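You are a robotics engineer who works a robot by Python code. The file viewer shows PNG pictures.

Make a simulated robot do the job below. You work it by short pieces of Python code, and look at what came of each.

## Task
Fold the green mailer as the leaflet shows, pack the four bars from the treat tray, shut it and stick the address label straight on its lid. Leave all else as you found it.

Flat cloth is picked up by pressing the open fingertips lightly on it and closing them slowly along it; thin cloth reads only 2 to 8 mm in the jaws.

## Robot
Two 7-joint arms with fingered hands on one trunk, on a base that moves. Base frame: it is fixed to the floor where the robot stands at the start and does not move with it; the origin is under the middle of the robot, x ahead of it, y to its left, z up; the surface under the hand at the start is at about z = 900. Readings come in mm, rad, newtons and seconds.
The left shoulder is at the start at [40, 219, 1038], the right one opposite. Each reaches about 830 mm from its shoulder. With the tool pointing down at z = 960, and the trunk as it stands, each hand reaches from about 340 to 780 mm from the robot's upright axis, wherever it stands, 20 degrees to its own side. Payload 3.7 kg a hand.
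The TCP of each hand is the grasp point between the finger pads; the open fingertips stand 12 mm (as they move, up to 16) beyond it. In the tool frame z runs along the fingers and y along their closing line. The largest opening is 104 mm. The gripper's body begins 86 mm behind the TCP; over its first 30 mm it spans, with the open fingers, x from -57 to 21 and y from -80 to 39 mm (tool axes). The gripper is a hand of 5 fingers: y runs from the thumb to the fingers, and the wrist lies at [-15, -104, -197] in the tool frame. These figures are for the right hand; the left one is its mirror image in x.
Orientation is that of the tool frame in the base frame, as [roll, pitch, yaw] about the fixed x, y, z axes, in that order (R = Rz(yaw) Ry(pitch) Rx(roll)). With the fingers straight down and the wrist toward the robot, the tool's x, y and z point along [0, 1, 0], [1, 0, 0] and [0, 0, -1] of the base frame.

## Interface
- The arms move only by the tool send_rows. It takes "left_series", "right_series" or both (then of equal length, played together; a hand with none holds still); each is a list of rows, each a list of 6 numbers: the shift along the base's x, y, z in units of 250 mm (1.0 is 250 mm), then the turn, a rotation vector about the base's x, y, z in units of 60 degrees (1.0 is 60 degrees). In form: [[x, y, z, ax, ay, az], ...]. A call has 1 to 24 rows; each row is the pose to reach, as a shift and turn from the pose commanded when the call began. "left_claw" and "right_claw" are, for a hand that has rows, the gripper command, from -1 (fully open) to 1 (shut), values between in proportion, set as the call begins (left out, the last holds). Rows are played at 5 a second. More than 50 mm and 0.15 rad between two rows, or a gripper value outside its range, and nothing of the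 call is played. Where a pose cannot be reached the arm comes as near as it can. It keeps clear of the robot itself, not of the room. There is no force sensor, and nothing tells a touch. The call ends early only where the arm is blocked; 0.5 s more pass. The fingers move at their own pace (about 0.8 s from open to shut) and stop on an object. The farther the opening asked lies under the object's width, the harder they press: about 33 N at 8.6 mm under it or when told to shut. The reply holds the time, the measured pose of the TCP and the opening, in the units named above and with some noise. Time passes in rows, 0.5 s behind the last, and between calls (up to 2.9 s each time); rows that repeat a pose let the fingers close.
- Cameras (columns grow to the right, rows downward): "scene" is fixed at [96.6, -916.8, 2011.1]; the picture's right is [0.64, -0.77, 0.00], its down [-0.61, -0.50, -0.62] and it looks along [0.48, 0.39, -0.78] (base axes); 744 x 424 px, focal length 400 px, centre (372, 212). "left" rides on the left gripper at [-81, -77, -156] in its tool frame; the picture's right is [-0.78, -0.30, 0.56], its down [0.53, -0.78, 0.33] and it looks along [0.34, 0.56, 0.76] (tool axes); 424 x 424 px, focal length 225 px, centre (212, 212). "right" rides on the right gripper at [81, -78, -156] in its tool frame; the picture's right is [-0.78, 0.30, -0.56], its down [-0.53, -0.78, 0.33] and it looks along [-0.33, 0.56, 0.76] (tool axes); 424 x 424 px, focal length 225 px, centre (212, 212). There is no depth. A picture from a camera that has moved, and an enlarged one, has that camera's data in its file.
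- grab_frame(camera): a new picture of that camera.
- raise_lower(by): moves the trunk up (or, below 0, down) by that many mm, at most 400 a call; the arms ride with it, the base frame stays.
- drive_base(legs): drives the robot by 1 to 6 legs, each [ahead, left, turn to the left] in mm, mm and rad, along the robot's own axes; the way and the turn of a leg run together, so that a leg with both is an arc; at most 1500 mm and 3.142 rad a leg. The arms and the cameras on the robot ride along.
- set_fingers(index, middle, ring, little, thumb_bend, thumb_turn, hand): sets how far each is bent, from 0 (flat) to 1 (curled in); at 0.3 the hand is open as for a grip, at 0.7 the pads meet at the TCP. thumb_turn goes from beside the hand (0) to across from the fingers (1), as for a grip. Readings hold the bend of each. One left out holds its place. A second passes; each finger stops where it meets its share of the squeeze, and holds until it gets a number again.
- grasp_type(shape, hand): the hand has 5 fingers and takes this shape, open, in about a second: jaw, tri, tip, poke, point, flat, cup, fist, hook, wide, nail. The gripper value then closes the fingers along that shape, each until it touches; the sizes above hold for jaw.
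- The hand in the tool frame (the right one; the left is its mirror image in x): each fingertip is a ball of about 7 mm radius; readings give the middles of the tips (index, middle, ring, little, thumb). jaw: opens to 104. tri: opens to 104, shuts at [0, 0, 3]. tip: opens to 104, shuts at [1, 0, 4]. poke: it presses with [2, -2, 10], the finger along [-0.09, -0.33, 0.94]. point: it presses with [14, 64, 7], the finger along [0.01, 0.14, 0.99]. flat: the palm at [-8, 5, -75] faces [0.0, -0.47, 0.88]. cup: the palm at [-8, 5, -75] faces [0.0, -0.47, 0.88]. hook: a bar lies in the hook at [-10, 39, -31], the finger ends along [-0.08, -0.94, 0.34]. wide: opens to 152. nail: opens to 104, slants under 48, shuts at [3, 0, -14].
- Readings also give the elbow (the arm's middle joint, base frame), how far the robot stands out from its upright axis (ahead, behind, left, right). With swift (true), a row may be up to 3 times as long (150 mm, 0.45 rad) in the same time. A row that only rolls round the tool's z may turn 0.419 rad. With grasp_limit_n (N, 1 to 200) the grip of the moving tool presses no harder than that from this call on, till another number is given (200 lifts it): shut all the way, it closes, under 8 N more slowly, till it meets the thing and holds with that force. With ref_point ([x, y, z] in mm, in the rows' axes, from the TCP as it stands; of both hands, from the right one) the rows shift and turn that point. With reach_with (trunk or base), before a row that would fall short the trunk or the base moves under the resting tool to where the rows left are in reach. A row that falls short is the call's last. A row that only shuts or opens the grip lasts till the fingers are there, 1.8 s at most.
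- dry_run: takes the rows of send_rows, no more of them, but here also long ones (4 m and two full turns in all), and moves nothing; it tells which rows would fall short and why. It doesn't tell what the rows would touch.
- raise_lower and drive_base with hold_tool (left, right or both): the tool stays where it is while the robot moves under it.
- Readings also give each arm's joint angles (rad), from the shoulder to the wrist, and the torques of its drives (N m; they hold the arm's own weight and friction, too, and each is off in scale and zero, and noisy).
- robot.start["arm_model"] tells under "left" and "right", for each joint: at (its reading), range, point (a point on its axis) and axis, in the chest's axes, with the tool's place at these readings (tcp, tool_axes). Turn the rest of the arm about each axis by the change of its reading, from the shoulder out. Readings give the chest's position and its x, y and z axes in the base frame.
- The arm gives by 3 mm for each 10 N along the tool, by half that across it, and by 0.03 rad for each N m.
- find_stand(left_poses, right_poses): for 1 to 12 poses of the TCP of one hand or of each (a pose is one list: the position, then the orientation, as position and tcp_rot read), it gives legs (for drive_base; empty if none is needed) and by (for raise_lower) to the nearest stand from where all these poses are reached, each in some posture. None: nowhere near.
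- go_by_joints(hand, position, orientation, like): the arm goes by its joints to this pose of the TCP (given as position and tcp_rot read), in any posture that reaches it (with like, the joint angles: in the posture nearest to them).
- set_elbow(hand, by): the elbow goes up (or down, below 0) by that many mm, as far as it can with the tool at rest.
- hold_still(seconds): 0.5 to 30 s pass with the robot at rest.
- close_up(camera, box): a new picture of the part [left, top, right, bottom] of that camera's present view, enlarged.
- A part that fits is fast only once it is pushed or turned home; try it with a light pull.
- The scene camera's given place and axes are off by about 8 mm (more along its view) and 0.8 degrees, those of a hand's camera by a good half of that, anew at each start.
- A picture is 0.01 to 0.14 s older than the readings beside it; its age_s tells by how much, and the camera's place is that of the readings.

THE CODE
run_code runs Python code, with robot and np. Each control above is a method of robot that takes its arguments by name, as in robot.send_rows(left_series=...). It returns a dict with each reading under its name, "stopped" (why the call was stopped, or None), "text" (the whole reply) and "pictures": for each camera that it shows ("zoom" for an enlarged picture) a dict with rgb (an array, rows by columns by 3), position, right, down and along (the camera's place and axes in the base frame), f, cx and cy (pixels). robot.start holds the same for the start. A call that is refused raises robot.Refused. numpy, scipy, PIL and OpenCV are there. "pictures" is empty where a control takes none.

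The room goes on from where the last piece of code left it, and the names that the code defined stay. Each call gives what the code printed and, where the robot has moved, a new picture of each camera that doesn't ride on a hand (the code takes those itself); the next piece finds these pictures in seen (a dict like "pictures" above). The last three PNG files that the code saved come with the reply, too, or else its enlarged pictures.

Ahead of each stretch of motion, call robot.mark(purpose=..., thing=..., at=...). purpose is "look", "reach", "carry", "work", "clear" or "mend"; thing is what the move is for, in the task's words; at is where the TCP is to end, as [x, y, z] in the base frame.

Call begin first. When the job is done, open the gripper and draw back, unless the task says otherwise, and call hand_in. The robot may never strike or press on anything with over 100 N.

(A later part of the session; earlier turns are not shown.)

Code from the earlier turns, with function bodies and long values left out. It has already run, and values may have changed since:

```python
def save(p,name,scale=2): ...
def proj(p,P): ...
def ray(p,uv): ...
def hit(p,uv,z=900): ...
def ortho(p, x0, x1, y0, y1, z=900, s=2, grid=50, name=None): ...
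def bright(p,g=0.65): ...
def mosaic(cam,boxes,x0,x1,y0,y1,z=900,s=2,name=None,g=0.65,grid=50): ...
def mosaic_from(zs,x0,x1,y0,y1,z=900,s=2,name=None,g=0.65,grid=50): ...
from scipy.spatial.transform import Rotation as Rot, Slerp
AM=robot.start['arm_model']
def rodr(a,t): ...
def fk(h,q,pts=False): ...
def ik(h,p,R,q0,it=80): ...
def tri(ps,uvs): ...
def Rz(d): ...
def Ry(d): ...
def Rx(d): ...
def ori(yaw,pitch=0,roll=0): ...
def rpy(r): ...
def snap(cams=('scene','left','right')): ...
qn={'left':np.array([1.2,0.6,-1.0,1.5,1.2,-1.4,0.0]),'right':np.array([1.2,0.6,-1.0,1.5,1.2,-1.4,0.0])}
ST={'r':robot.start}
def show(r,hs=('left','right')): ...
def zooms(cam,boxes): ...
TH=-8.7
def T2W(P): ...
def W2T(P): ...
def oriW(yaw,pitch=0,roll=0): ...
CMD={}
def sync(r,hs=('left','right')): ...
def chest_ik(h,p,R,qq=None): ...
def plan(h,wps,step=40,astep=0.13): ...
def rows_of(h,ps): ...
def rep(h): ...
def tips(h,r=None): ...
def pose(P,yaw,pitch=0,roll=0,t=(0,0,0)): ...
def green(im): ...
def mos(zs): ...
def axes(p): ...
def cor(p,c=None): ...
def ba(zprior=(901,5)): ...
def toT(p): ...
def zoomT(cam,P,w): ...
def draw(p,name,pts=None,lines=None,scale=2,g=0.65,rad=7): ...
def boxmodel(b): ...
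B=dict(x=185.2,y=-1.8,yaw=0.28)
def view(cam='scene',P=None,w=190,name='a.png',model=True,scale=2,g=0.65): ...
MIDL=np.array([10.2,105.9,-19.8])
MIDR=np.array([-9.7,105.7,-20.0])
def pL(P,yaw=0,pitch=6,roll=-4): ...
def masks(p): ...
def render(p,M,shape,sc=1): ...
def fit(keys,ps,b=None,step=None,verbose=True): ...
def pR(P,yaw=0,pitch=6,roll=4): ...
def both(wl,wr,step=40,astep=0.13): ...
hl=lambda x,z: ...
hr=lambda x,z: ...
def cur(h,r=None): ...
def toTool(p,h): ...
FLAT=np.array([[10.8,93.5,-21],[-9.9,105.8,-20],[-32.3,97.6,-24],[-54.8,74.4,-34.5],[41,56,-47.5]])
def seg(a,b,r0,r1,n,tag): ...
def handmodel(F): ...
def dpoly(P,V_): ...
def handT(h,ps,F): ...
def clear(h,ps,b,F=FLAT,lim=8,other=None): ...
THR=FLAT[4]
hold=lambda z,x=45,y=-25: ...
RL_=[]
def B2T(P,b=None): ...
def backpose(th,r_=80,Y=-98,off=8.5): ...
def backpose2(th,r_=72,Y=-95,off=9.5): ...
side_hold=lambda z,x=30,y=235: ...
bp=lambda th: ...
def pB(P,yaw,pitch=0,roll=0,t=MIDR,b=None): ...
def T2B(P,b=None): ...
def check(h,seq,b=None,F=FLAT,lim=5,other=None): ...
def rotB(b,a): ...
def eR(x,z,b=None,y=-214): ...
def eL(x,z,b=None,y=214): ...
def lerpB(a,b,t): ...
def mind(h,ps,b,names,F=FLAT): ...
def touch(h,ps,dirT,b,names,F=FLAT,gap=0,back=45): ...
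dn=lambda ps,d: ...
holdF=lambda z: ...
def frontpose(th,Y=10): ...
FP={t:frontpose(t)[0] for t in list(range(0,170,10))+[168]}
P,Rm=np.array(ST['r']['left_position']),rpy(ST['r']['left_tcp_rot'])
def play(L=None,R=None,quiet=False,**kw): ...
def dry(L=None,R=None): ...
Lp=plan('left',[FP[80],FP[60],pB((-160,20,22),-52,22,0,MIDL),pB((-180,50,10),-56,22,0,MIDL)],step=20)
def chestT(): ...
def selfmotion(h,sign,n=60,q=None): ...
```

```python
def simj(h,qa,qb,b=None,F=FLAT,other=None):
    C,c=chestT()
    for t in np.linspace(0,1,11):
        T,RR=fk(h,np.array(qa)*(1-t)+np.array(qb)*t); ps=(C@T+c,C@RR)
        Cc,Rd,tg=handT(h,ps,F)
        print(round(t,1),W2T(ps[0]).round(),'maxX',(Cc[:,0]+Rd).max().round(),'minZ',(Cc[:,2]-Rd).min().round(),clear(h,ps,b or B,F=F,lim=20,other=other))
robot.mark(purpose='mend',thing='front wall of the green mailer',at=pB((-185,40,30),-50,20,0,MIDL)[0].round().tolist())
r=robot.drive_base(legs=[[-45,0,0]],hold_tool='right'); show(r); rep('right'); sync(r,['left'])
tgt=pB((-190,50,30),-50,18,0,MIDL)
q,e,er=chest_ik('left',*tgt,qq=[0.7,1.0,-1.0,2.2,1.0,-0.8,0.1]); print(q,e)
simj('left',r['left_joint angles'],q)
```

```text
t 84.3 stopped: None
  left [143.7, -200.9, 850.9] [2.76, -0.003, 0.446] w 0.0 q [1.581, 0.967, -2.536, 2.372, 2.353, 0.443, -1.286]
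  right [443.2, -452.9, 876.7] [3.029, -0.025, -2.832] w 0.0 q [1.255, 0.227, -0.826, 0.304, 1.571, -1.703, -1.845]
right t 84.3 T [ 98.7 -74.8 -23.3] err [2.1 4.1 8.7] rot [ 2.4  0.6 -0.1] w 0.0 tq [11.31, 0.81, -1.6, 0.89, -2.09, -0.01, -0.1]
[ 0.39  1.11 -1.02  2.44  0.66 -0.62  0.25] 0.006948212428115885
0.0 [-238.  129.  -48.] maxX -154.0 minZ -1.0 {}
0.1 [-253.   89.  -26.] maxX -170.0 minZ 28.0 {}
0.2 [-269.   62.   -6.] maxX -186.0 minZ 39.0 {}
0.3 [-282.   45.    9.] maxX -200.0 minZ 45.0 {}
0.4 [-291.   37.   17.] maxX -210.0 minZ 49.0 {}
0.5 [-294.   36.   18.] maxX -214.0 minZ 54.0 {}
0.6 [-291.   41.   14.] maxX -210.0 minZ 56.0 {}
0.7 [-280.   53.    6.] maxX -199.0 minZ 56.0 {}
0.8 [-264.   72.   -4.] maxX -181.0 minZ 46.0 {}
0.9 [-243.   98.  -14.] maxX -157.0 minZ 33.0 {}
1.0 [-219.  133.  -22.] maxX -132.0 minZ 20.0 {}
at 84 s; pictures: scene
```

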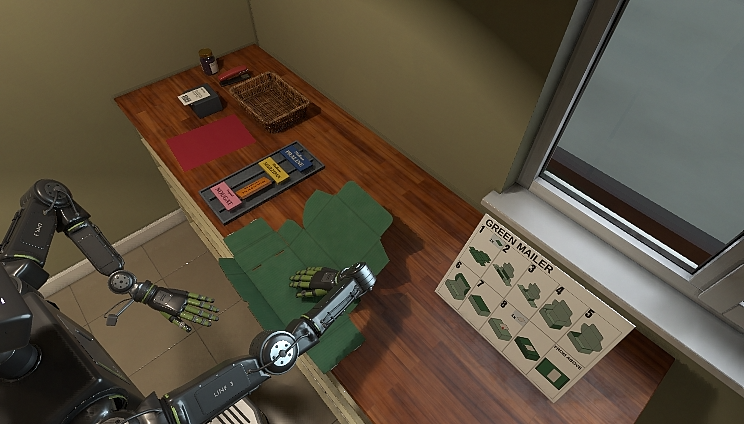

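```python
def goj(h,ps,q):
    r=robot.go_by_joints(hand=h,position=ps[0].tolist(),orientation=Rot.from_matrix(ps[1]).as_euler('xyz').tolist(),like=list(map(float,q))); ST['r']=r; CMD[h]=ps; rep(h); print('   q',r[h+'_joint angles'],r['stopped']); return r
tgt=pB((-170,25,30),-48,18,0,MIDL)
q,e,er=chest_ik('left',*tgt,qq=[0.7,1.0,-0.8,2.2,1.0,-0.8,0.1]); print(q,e)
goj('left',tgt,q)
def frontpose(th,Y=10):
    a=np.radians(th); u=np.array([-np.cos(a),0,np.sin(a)]); n=np.array([np.sin(a),0,np.cos(a)])
    r_=np.interp(th,[0,60,120,170],[62,64,60,56]); yaw=-np.interp(th,[0,40,95,170],[30,44,38,30]); pit=np.interp(th,[0,80,120,170],[18,16,6,-8])
    ps=pB(np.array([-79,Y,1.5])+u*r_-n*8.5,yaw,pit,np.interp(th,[0,90,170],[4,0,4]),MIDL)
    return touch('left',ps,n@Rz(B['yaw']).T,dict(B,f=th),['f','efl'])
FP={t:frontpose(t)[0] for t in list(range(30,171,10))}
Lp=plan('left',[FP[40]])+[FP[t] for t in range(50,141,10)]
if dry(L=Lp+[FP[150],FP[160],FP[170]]):
    robot.mark(purpose='work',thing='front wall of the green mailer',at=FP[170][0].round().tolist())
    r=play(L=Lp); rep('right'); B['f']=140; view(w=260)
    draw(toT(snap(('left',))['left']),'l.png',lines=list(boxmodel(B).values()))
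```

```text
[ 0.35  0.93 -0.95  2.42  0.59 -0.78  0.27] 0.0415935138753402
left t 87.5 T [-200.9  105.8  -22. ] err [ 1.1  0.5 -0.4] rot [ 0.1 -0.2  0.4] w 0.0 tq [6.62, 3.76, 3.5, 4.86, 0.03, 0.89, 0.11]
   q [0.358, 0.93, -0.96, 2.429, 0.571, -0.789, 0.288] None
every row is in reach
left t 90.3 T [-94.2  74.9  26. ] err [ 0.2 -0.9  1.9] rot [-0.2 -0.1 -0. ] w 0.0 tq [11.67, -0.44, 5.02, 2.4, -0.61, 0.83, 0.1]
   q [0.794, 0.415, -0.963, 2.122, 0.649, -1.525, 0.478]
right t 90.3 T [ 99.7 -73.7 -23.2] err [3.1 5.3 8.8] rot [ 3.1  0.9 -0.5] w 0.0 tq [17.74, 0.6, 1.46, 2.7, 0.19, -0.44, -0.13]
at 90 s; pictures: scene, a.png, l.png
```

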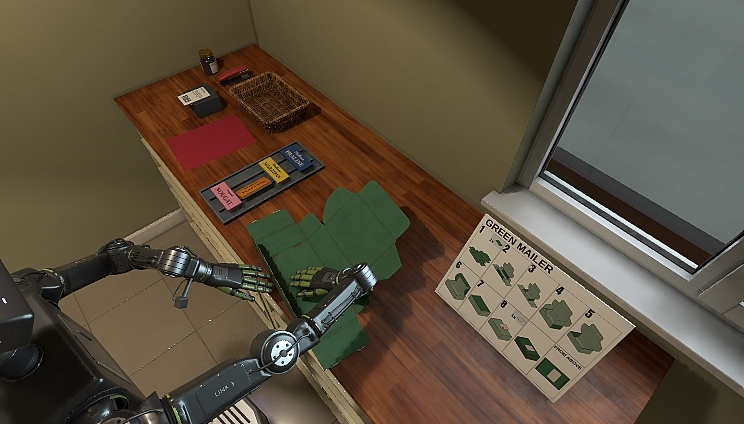

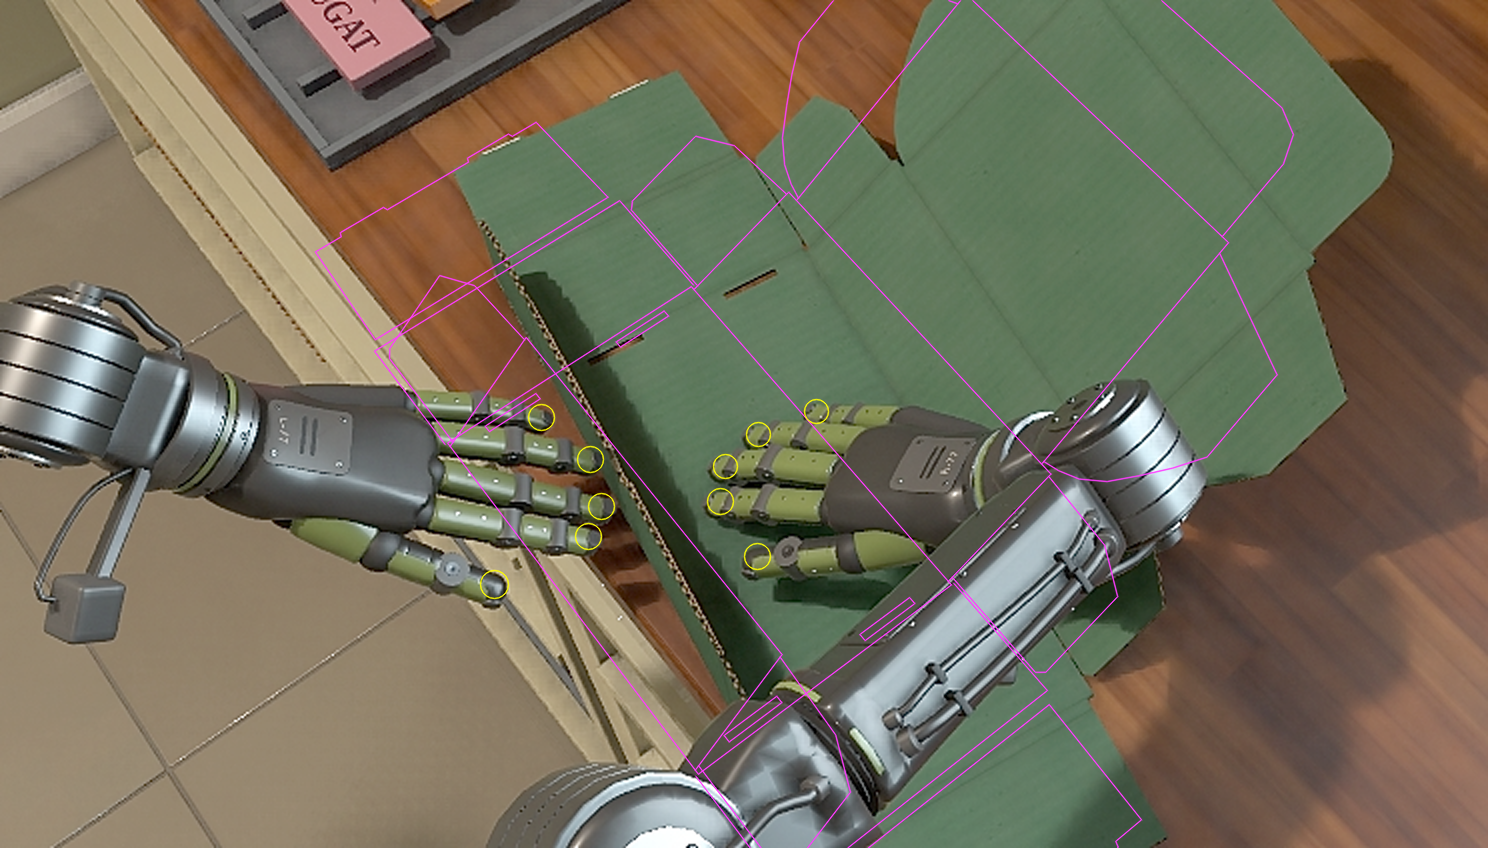

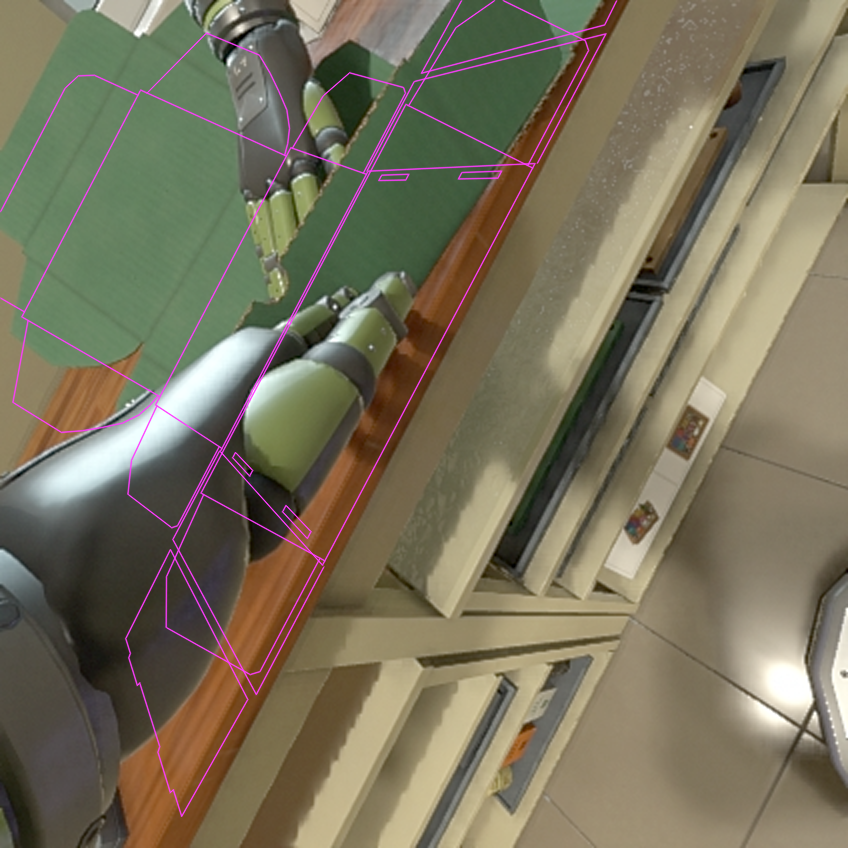

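```python
sync(ST['r'],['right'])
B.update(x=92,y=14,yaw=-7,f=85); z=view(w=300,model=False); pl_=toT(snap(('left',))['left']); pr_=toT(snap(('right',))['right'])
fit(['x','y','yaw','b','lid'],[z],step={'x':4,'y':4,'yaw':2,'b':3,'lid':3})
for f in (70,75,80,85,90): print(f,mind('left',CMD['left'],dict(B,f=f),['f']))
B['f']=80; view(w=300); draw(pr_,'r.png',lines=list(boxmodel(B).values()))
print(chest_ik('right',*holdF(0)), T2B(tips('right')))
```

```text
fit 3141 {'x': 85.4, 'y': 7.6, 'yaw': -9.1, 'tilt': 0, 'b': 28.9, 'dr': 0, 'lid': 8.7, 'f': 85}
70 (np.float64(-8.692738127121078), 'f:ring')
75 (np.float64(-6.8118023972031105), 'f:ring')
80 (np.float64(-7.263070722087184), 'f:ring')
85 (np.float64(-4.461058878297287), 'f:ring')
90 (np.float64(-0.21212195748900164), 'f:ring')
(array([ 1.28,  0.24, -0.82,  0.25,  1.54, -1.61, -1.77]), np.float64(11.863920038133614), np.float64(0.03761490468362521)) [[-34.78  -9.01  13.09]
 [-22.82  11.66   8.15]
 [  0.86  18.33  11.69]
 [ 32.83  10.71  17.94]
 [-34.21 -58.69  32.55]]
at 90 s; pictures: a.png, r.png
```

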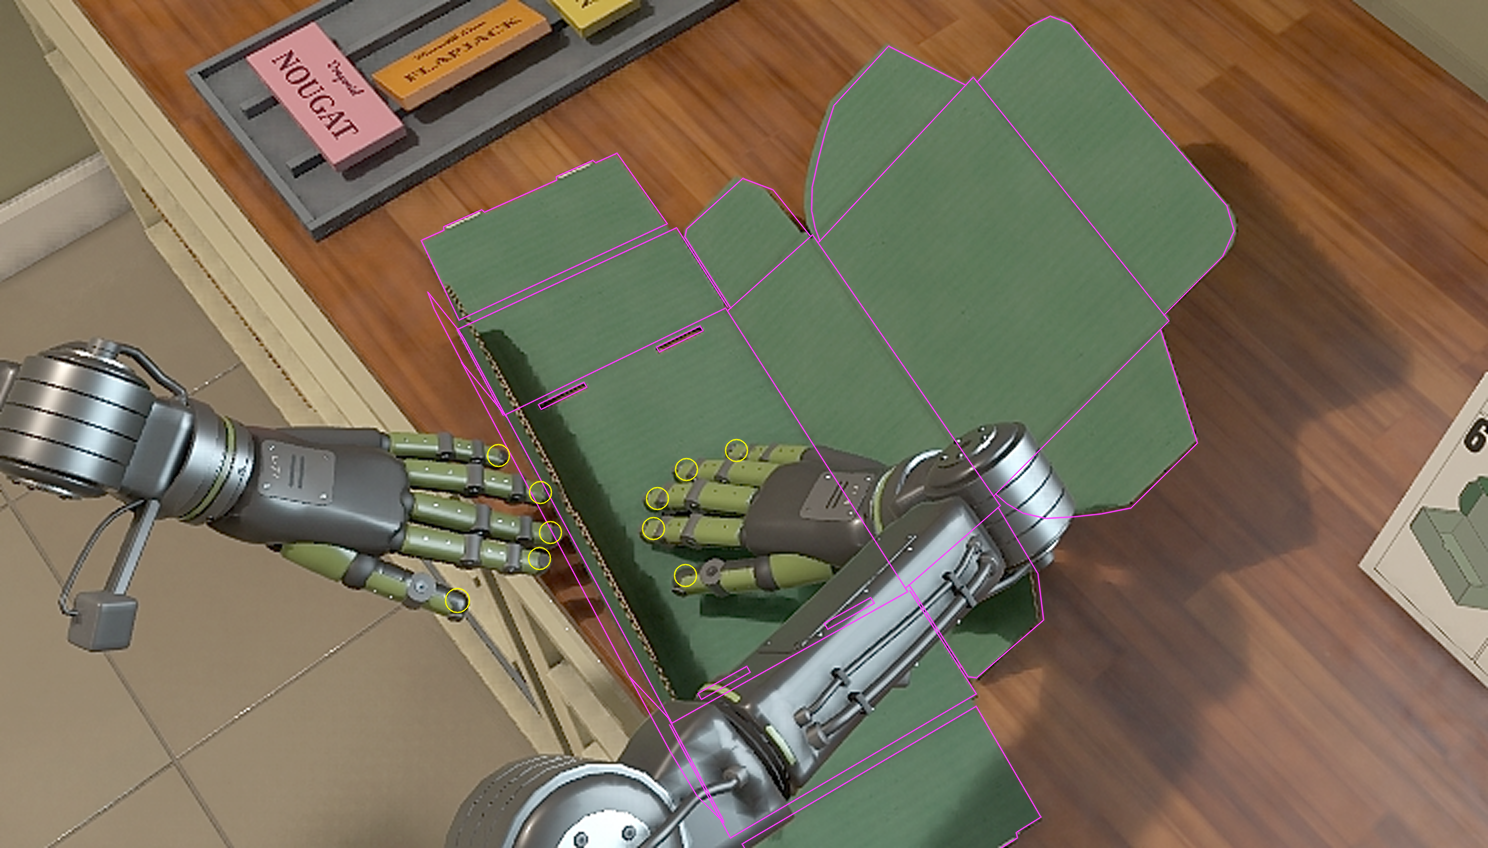

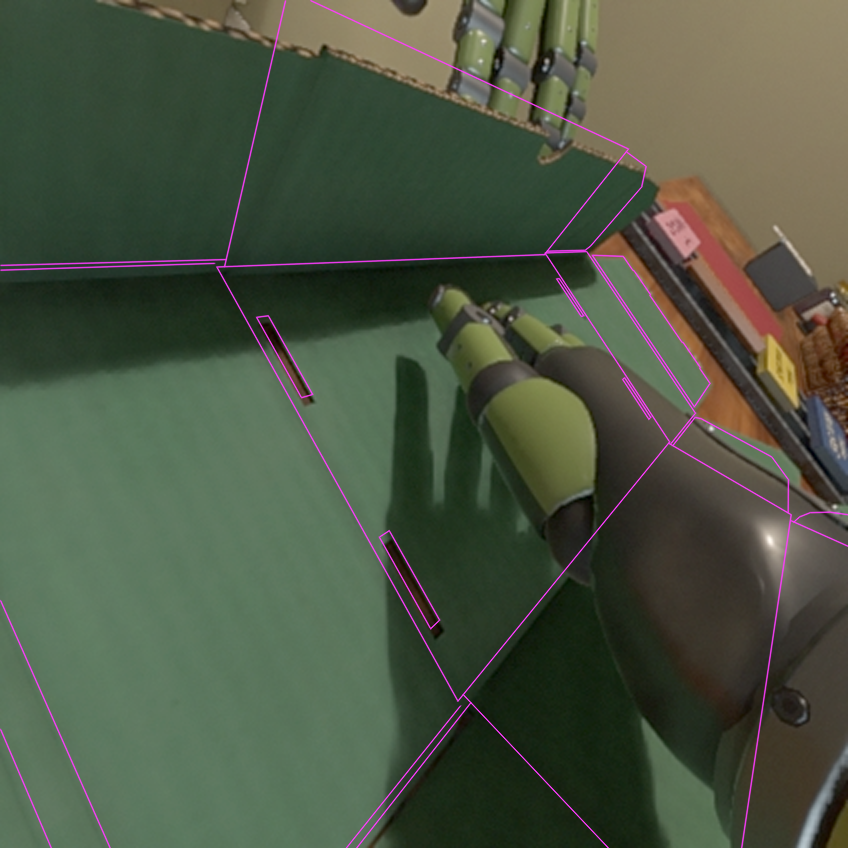

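```python
holdF=lambda z:pB((32,22,z),100,4,2,MIDR)
for t in (140,150,160,170): print(clear('right',holdF(9),dict(B,f=t),lim=8))
FP={t:frontpose(t,Y=30)[0] for t in list(range(30,171,10))}
Lp=plan('left',[FP[80],FP[60],FP[50]],step=20)
cr=CMD['right']; Rr=[cr]*len(Lp)+plan('right',[dn(cr,(0,0,14)),holdF(22),holdF(10),holdF(2),holdF(-6)])
if dry(L=Lp+[FP[t] for t in range(50,171,10)],R=Rr):
    robot.mark(purpose='mend',thing='base of the green mailer',at=holdF(-6)[0].round().tolist())
    r=play(L=Lp,R=Rr); print(T2B(tips('right')))
    B['f']=50; z=view(w=300,model=False); fit(['x','y','yaw'],[z],step={'x':3,'y':3,'yaw':1})
    FP={t:frontpose(t,Y=30)[0] for t in list(range(30,171,10))}
    robot.mark(purpose='work',thing='front wall of the green mailer',at=FP[170][0].round().tolist())
    r=play(L=plan('left',[FP[60]])+[FP[t] for t in range(70,151,10)]); rep('right')
    B['f']=150; z=view(w=300,model=False); fit(['x','y','yaw'],[z],step={'x':3,'y':3,'yaw':1}); view(w=260)
    draw(toT(snap(('right',))['right']),'r.png',lines=list(boxmodel(B).values()))
```

```text
{'base': ('middle', -0.6), 'b': ('little', 6.2), 'table': ('middle', 2.0)}
{'base': ('middle', -0.6), 'f': ('thumb', -1.8), 'b': ('little', 6.2), 'table': ('middle', 2.0)}
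{'base': ('middle', -0.6), 'f': ('thumb', -2.2), 'b': ('little', 6.2), 'table': ('middle', 2.0)}
{'base': ('middle', -0.6), 'b': ('little', 6.2), 'table': ('middle', 2.0)}
every row is in reach
left t 94.4 T [-106.4  128.6  -10.2] err [ 0.   1.1 -0.7] rot [0.  0.1 0.2] w 0.0 tq [8.79, 3.43, 5.56, 3.77, 0.14, 1.22, 0.15]
   q [0.541, 0.792, -0.843, 2.126, 0.99, -0.857, -0.089]
right t 94.4 T [111.4 -80.7 -26.5] err [-0.3 -0.7  6.5] rot [ 2.2 -0.7  0.1] w 0.0 tq [11.41, 1.45, 0.37, 1.8, -1.29, 0.06, 0.05]
   q [1.026, 0.445, -0.714, 0.857, 1.541, -1.429, -1.276]
[[ 12.09   7.     9.19]
 [ 31.29  22.56   7.8 ]
 [ 55.67  15.52   8.52]
 [ 82.49  -4.93  14.3 ]
 [ -8.2  -39.    28.22]]
fit 1699 {'x': 86.3, 'y': 8.1, 'yaw': -9.3, 'tilt': 0, 'b': 28.9, 'dr': 0, 'lid': 8.7, 'f': 50}
left t 96.9 T [-29.6 108.3  27.4] err [-2.1  1.5  6. ] rot [-0.8 -1.2 -0.3] w 0.0 tq [11.51, 0.03, 4.67, 1.65, -0.59, 0.94, 0.18]
   q [0.929, 0.449, -0.953, 1.833, 0.89, -1.354, 0.168]
right t 96.9 T [111.6 -78.9 -24.8] err [-0.1  1.   8.2] rot [ 2.3 -0.8 -0.1] w 0.0 tq [9.58, 2.16, -0.9, 1.83, -1.62, -0.58, -0.03]
fit 1716 {'x': 87.8, 'y': 7.7, 'yaw': -9.2, 'tilt': 0, 'b': 28.9, 'dr': 0, 'lid': 8.7, 'f': 150}
at 97 s; pictures: scene, a.png, r.png
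```

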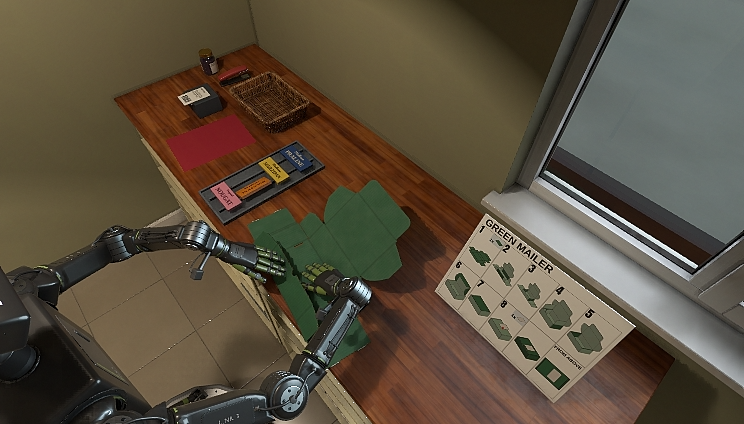

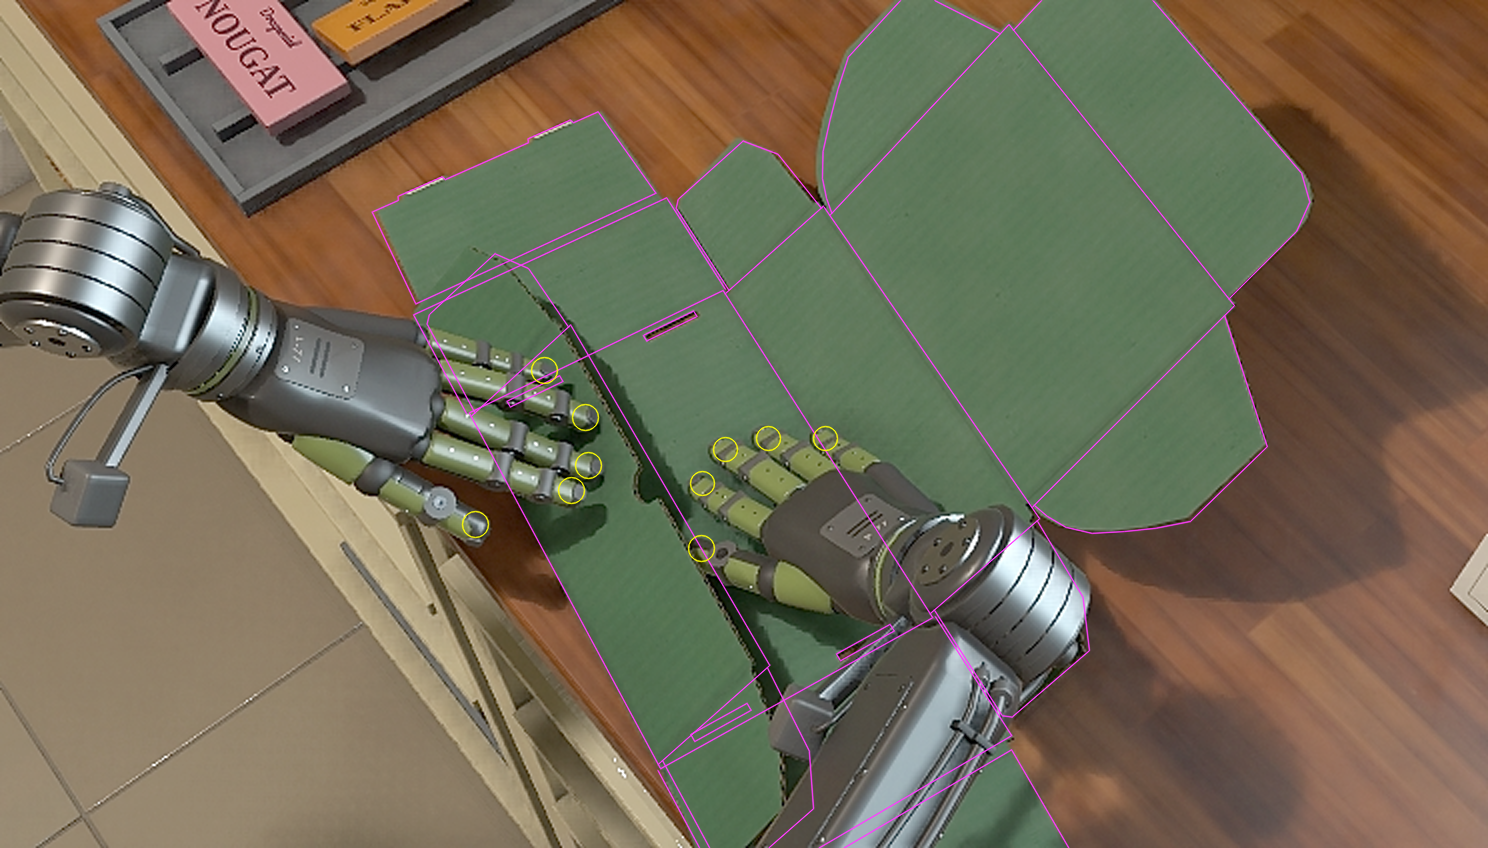

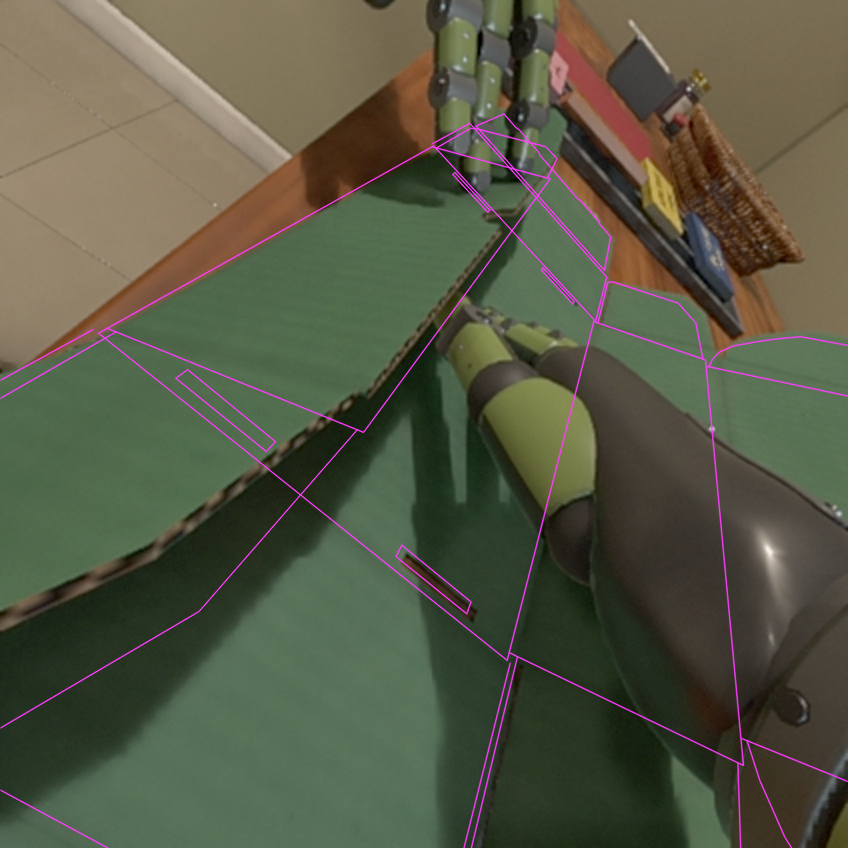

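```python
B['f']=143
z=zoomT('right',B2T((-12,-40,35)),130); draw(z,'r.png',lines=list(boxmodel(B).values()),pts=tips('right'))
z=zoomT('scene',B2T((-12,-30,35)),124); draw(z,'a.png',lines=list(boxmodel(B).values()),pts=tips('right'))
z=toT(snap(('left',))['left']); draw(z,'l.png',lines=list(boxmodel(B).values()),pts=tips('right'))
print(T2B(tips('right')),T2B(tips('left')),ST['r']['left_bend'])
```

```text
[[ 10.58   8.2   10.33]
 [ 31.54  22.86   6.6 ]
 [ 54.41  16.23   8.  ]
 [ 79.94  -4.56  15.04]
 [-10.33 -37.69  30.08]] [[ -55.8    16.7    51.39]
 [ -40.78   32.04   41.07]
 [ -31.15   53.29   52.44]
 [ -39.07   84.23   63.69]
 [-106.67   12.72   70.82]] [0.0, 0.01, 0.0, 0.0, 0.7, 0.0]
at 97 s; pictures: r.png, a.png, l.png
```

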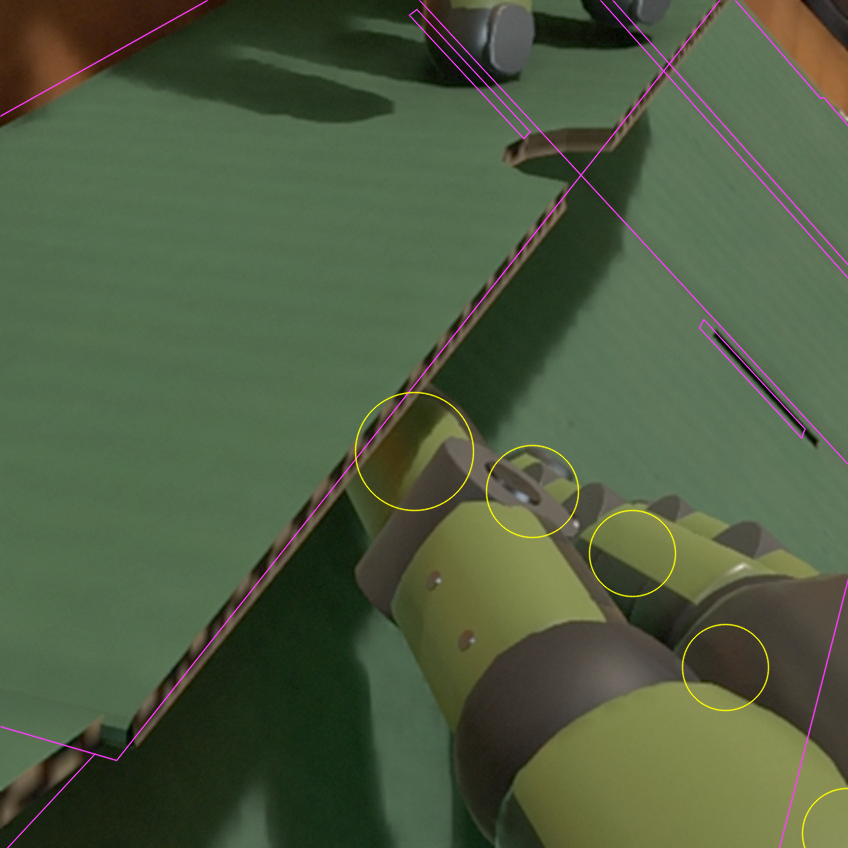

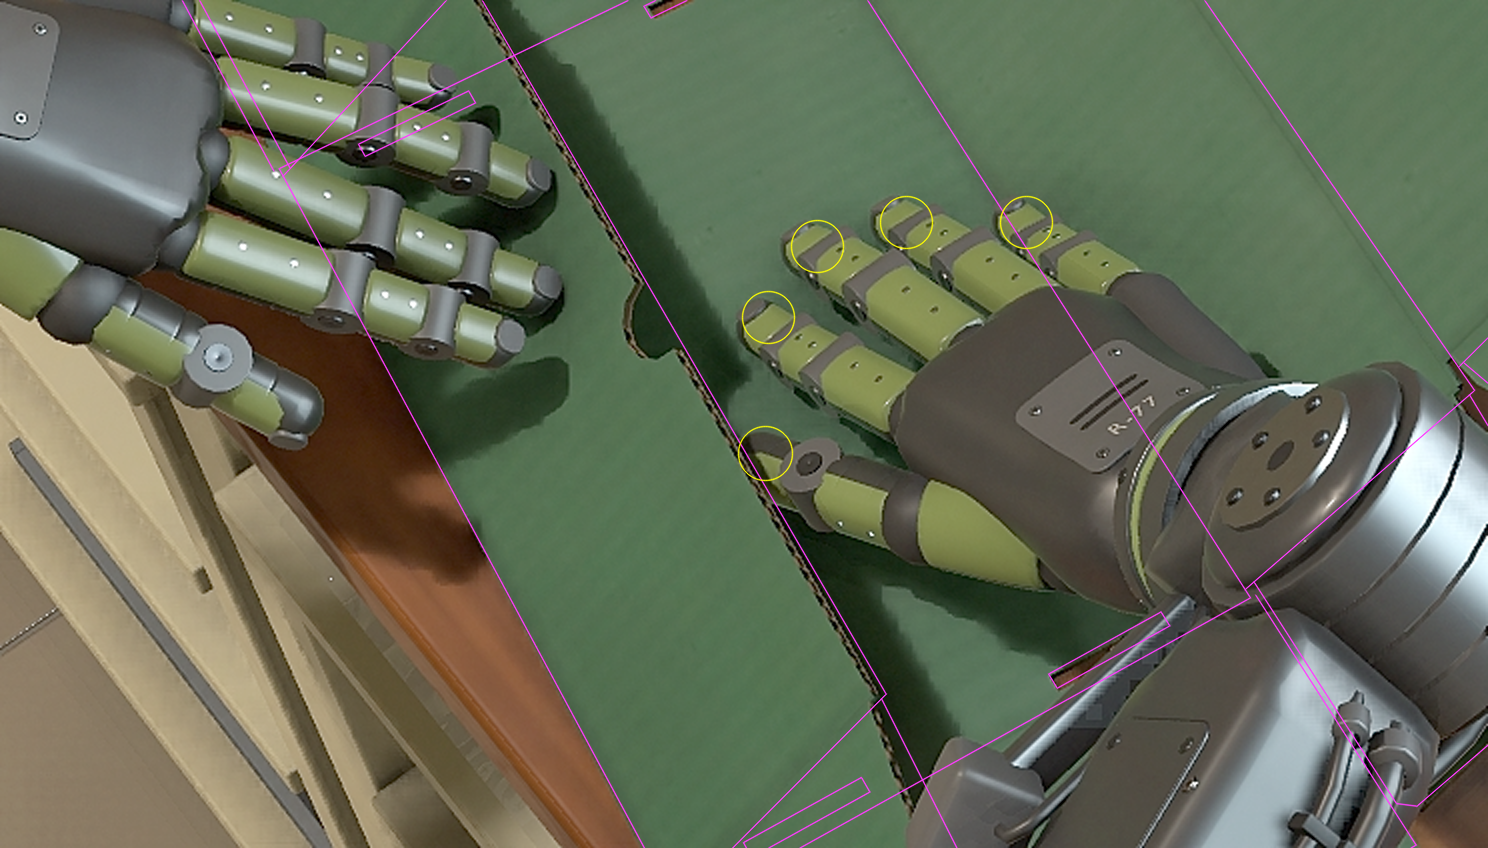

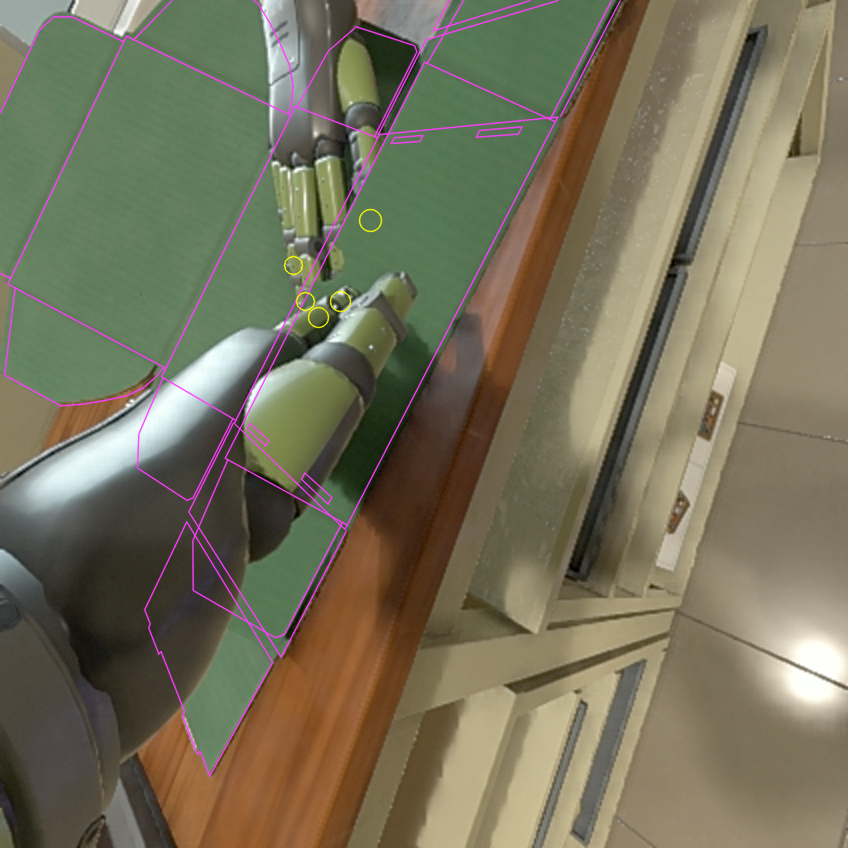

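```python
r=robot.hold_still(seconds=6); ST['r']=r; rep('left'); rep('right')
r=play(L=[FP[t] for t in (140,125+5,110,100,90,80,70,60,50,40,30)]); rep('right')
B['f']=50; z=view(w=300,model=False); pl_=toT(snap(('left',))['left']); fit(['x','y','yaw','f'],[z],step={'x':2,'y':2,'yaw':1,'f':6}); view(w=300)
print(mind('left',CMD['left'],B,['f']))
draw(pl_,'l.png',lines=list(boxmodel(B).values()))
draw(toT(snap(('right',))['right']),'r.png',lines=list(boxmodel(B).values()))
```

```text
left t 102.9 T [-26.8 107.5  26.6] err [0.8 0.7 5.2] rot [-1.  -1.4  0. ] w 0.0 tq [11.31, 0.65, 3.26, 2.33, -0.1, 0.29, 0.12]
right t 102.9 T [111.9 -78.6 -23.7] err [0.2 1.4 9.3] rot [ 2.6 -0.7 -0.5] w 96.1 tq [8.68, 2.6, -0.92, 1.18, -1.77, -1.03, -0.17]
left t 106.2 T [-115.6  127.1  -30.9] err [ 1.1 -0.1 -0. ] rot [-0.  -0.1  0.1] w 0.0 tq [7.81, 3.68, 4.52, 4.13, -0.03, 1.07, 0.19]
   q [0.443, 0.791, -0.838, 2.15, 0.855, -0.812, -0.04]
right t 106.2 T [112.2 -78.3 -24. ] err [0.5 1.6 9. ] rot [ 2.5 -0.8 -0.3] w 96.1 tq [8.99, 2.44, -1.39, 1.19, -2.01, -0.77, -0.03]
fit 1699 {'x': 87.5, 'y': 5.9, 'yaw': -9.0, 'tilt': 0, 'b': 28.9, 'dr': 0, 'lid': 8.7, 'f': 83.8}
(np.float64(45.82954974742437), 'f:ring')
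at 106 s; pictures: scene, a.png, l.png, r.png
```

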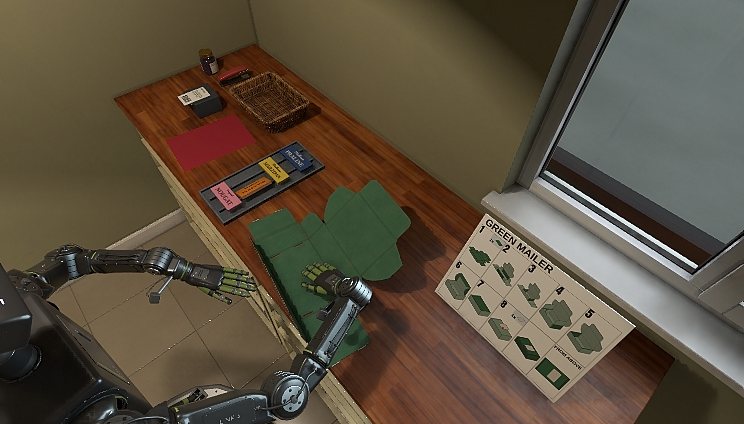

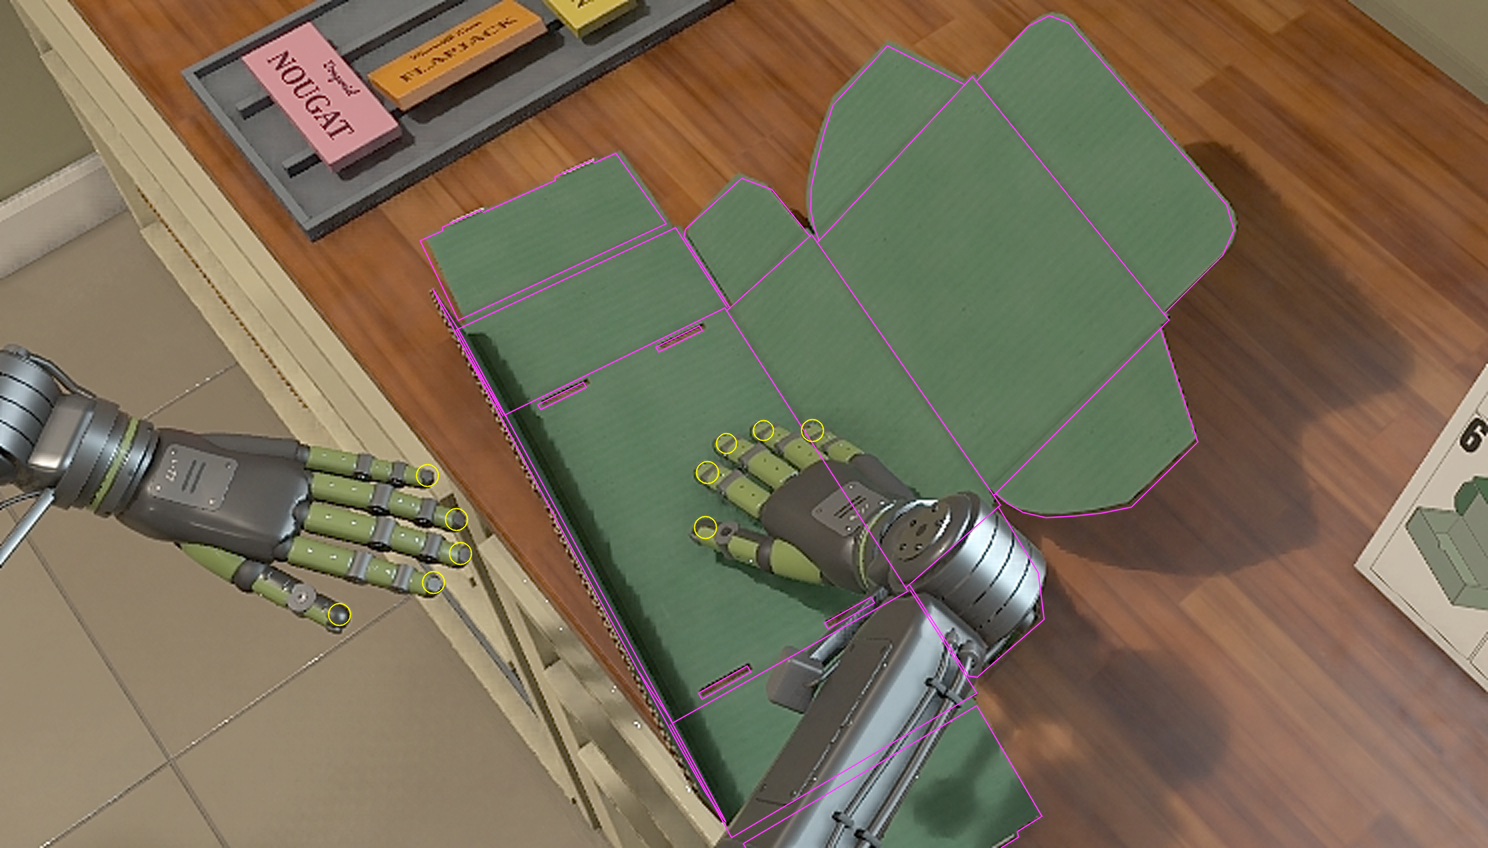

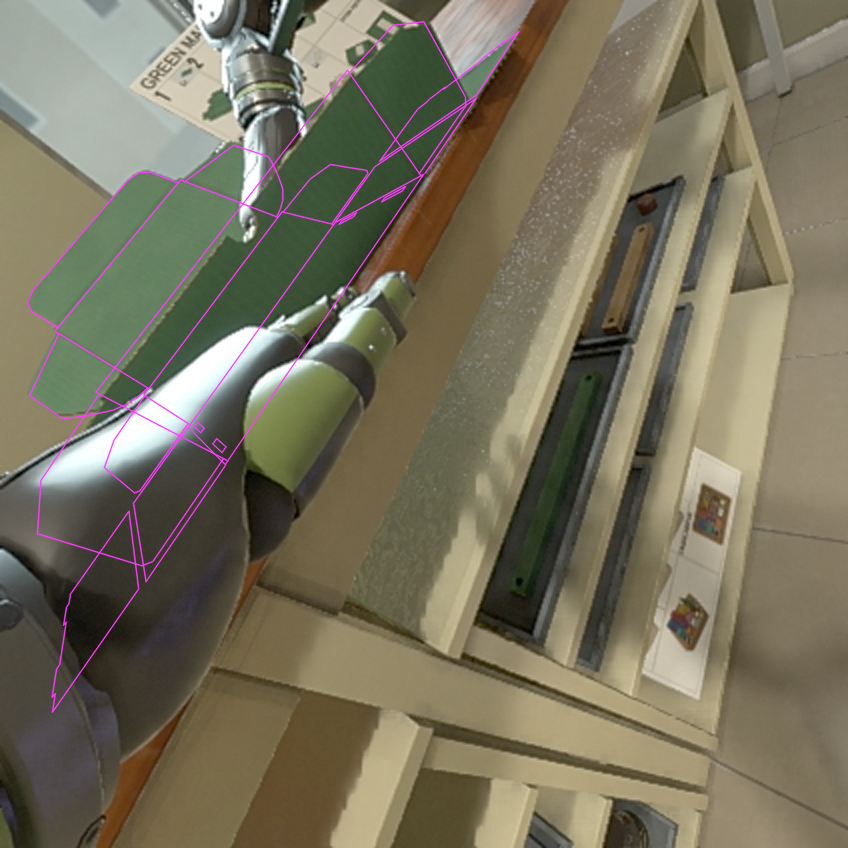

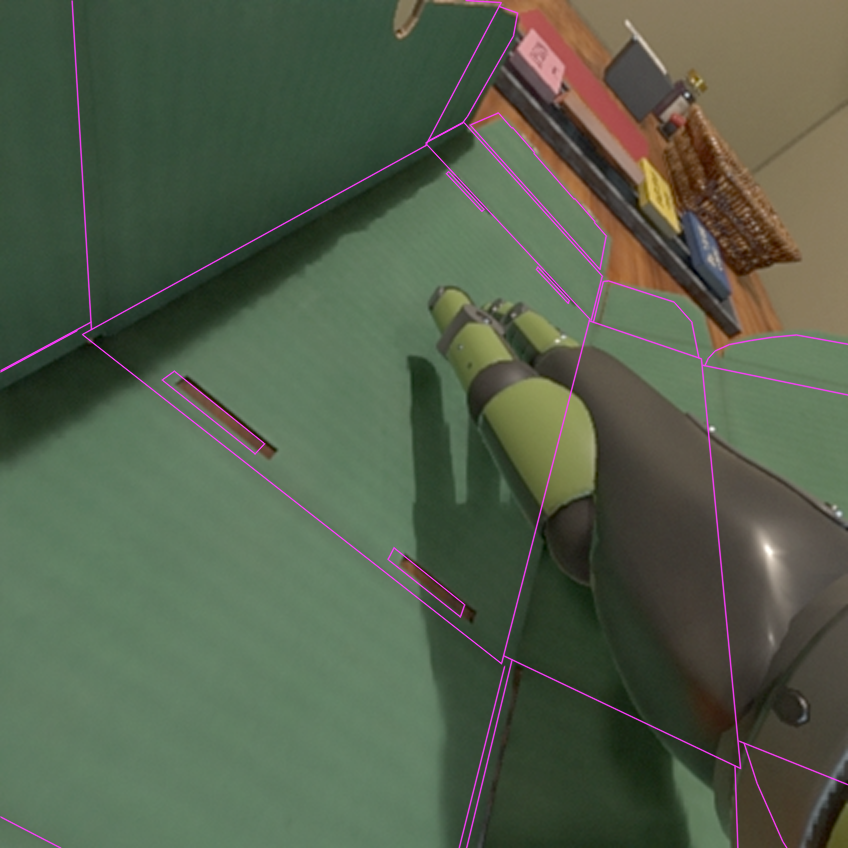

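```python
def robT():
    r=ST['r']; c=W2T(r['chest position']); a=np.array(r['chest axes'][0]); return c[0],c[1],np.degrees(np.arctan2(a[1],a[0]))-TH,c[2]
def ik_at(h,ps,st,qq=None):
    C=Rz(TH+st[2]); c=T2W((st[0],st[1],st[3] if len(st)>3 else 286)); return ik(h,C.T@(ps[0]-c),C.T@ps[1],qq if qq is not None else qn[h])
print(robT())
holdB=lambda z,x=-22,y=-35:pB((x,y,z),-12,8,-4,MIDL)
def backpose3(th):
    a=np.radians(th); r_=np.interp(th,[90,130],[80,70]); off=9.5
    yaw=np.interp(th,[22,35,50,70,90,110,130,175],[72,76,82,90,97,100,100,95]); pit=np.interp(th,[22,35,50,70,90,110,140,175],[24,21,17,12,8,6,8,10]); rol=np.interp(th,[22,50,115,175],[4,0,0,-32])
    return pB((79+r_*np.cos(a)+off*np.sin(a),-95,1.8+r_*np.sin(a)-off*np.cos(a)),yaw,pit,rol,THR)
for st in ((-507,2,9.4),(-450,-30,15),(-440,-60,20),(-420,-60,20),(-430,-90,15),(-430,-40,28)):
    print(st,[ (round(ik_at('right',backpose3(t),st)[1]),round(ik_at('right',backpose3(t),st)[0][3],1)) for t in (25,50,70,90,130,158)], ik_at('left',holdB(0),st)[:2])
for f in (20,30,40): print(f,clear('left',holdB(9),dict(B,f=f)))
for lid in (0,-8,-15): print(lid,clear('left',holdB(9),dict(B,f=25,b=157,lid=lid)))
```

```text
(np.float64(-498.1151770216385), np.float64(1.876278417973768), np.float64(9.582373484720813), np.float64(289.5))
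(-507, 2, 9.4) [(53, np.float64(0.0)), (45, np.float64(0.0)), (43, np.float64(0.0)), (33, np.float64(0.1)), (0, np.float64(0.6)), (0, np.float64(1.2))] (array([ 0.85,  0.28, -1.22,  1.81,  0.4 , -1.21,  0.84]), np.float64(0.010380614795145581))
(-450, -30, 15) [(0, np.float64(0.7)), (0, np.float64(0.8)), (0, np.float64(0.8)), (0, np.float64(0.8)), (0, np.float64(1.3)), (0, np.float64(1.6))] (array([ 0.79,  0.33, -1.25,  1.98,  0.38, -1.25,  0.84]), np.float64(0.024366014259460247))
(-440, -60, 20) [(0, np.float64(0.9)), (0, np.float64(1.0)), (0, np.float64(1.0)), (0, np.float64(1.1)), (0, np.float64(1.4)), (0, np.float64(1.7))] (array([ 0.79,  0.34, -1.24,  1.99,  0.43, -1.2 ,  0.75]), np.float64(0.009517103681344147))
(-420, -60, 20) [(0, np.float64(1.1)), (0, np.float64(1.1)), (0, np.float64(1.2)), (0, np.float64(1.2)), (0, np.float64(1.5)), (0, np.float64(1.8))] (array([ 0.77,  0.37, -1.25,  2.06,  0.4 , -1.24,  0.78]), np.float64(0.030615013768428866))
(-430, -90, 15) [(0, np.float64(0.9)), (0, np.float64(1.0)), (0, np.float64(1.0)), (0, np.float64(1.0)), (0, np.float64(1.4)), (0, np.float64(1.7))] (array([ 0.73,  0.53, -1.18,  2.11,  0.44, -1.2 ,  0.77]), np.float64(0.0100061416317858))
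(-430, -40, 28) [(0, np.float64(1.1)), (0, np.float64(1.2)), (0, np.float64(1.2)), (0, np.float64(1.3)), (0, np.float64(1.6)), (0, np.float64(1.9))] (array([ 0.82,  0.17, -1.32,  1.9 ,  0.44, -1.2 ,  0.71]), np.float64(0.024298838714145773))
20 {'base': ('middle', -0.4), 'table': ('middle', 2.2)}
30 {'base': ('middle', -0.4), 'f': ('thumb', 0.3), 'table': ('middle', 2.2)}
40 {'base': ('middle', -0.4), 'f': ('thumb', -11.4), 'table': ('middle', 2.2)}
0 {'base': ('middle', -0.4), 'f': ('thumb', 6.9), 'lid': ('palm', -0.0), 't': ('flange', -27.6), 'table': ('middle', 2.2)}
-8 {'base': ('middle', -0.4), 'f': ('thumb', 6.9), 't': ('flange', 0.5), 'table': ('middle', 2.2)}
-15 {'base': ('middle', -0.4), 'f': ('thumb', 6.9), 'table': ('middle', 2.2)}
at 106 s; pictures: none, as the robot has not moved
```

```python
holdB=lambda z,p=8,x=-22,y=-65:pB((x,y,z),-14,p,-4*min(1,max(0,(p+10)/18)),MIDL)
cr=CMD['right']; cl=CMD['left']
b0=backpose3(24)
wl=[dn(cl,(-5,-10,50)),pB((-95,-20,105),-25,-5,0,MIDL),holdB(85,-22,-30),holdB(20,-22),holdB(3,-22)]
wr=[dn(cr,(0,0,25)),pB((50,-60,70),92,4,0),pB((90,-200,60),80,12,0),pB((150,-225,24),70,22,2,THR),pB((152,-205,23),70,22,2,THR)]
m=both(wl,wr)
ST_=(-455,-30,14)
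for i,(a,c) in enumerate(zip(m['L'],m['R'])):
    print(i,clear('left',a,B,lim=5,other=(c,FLAT)),clear('right',c,B,lim=5),round(ik_at('left',a,ST_)[1]),round(ik_at('right',c,ST_)[1]))
for ps in plan('right',[wr[-1],b0],step=25)[-5:]: print(clear('right',ps,B))
```

```text
0 {} {'base': ('middle', -3.1), 'table': ('middle', -0.5)} 0 0
1 {} {} 0 0
2 {} {} 0 0
3 {} {} 0 0
4 {} {} 0 0
5 {} {} 0 0
6 {} {} 0 0
7 {} {} 0 0
8 {} {} 0 0
9 {} {} 0 0
10 {} {} 0 0
11 {} {'ebr': ('index', -0.3)} 0 0
12 {'f': ('thumb', 4.8)} {} 0 0
13 {'f': ('thumb', -4.4)} {} 0 0
14 {'base': ('middle', -6.4), 'f': ('thumb', -8.9), 'table': ('middle', -3.8)} {'table': ('index', 4.5)} 0 0
{'table': ('index', 5.1)}
{'ebr': ('thumb', 6.8), 'table': ('index', 5.7)}
{'ebr': ('thumb', 4.7), 'table': ('index', 6.4)}
{'b': ('thumb', 7.3), 'ebr': ('thumb', 2.2), 'dr': ('index', 5.2), 'table': ('index', 7.0)}
{'b': ('thumb', 5.4), 'ebr': ('thumb', 2.7), 'lid': ('thumb', 6.1), 'dr': ('palm', -2.3), 'table': ('index', 7.6)}
at 106 s; pictures: none, as the robot has not moved
```

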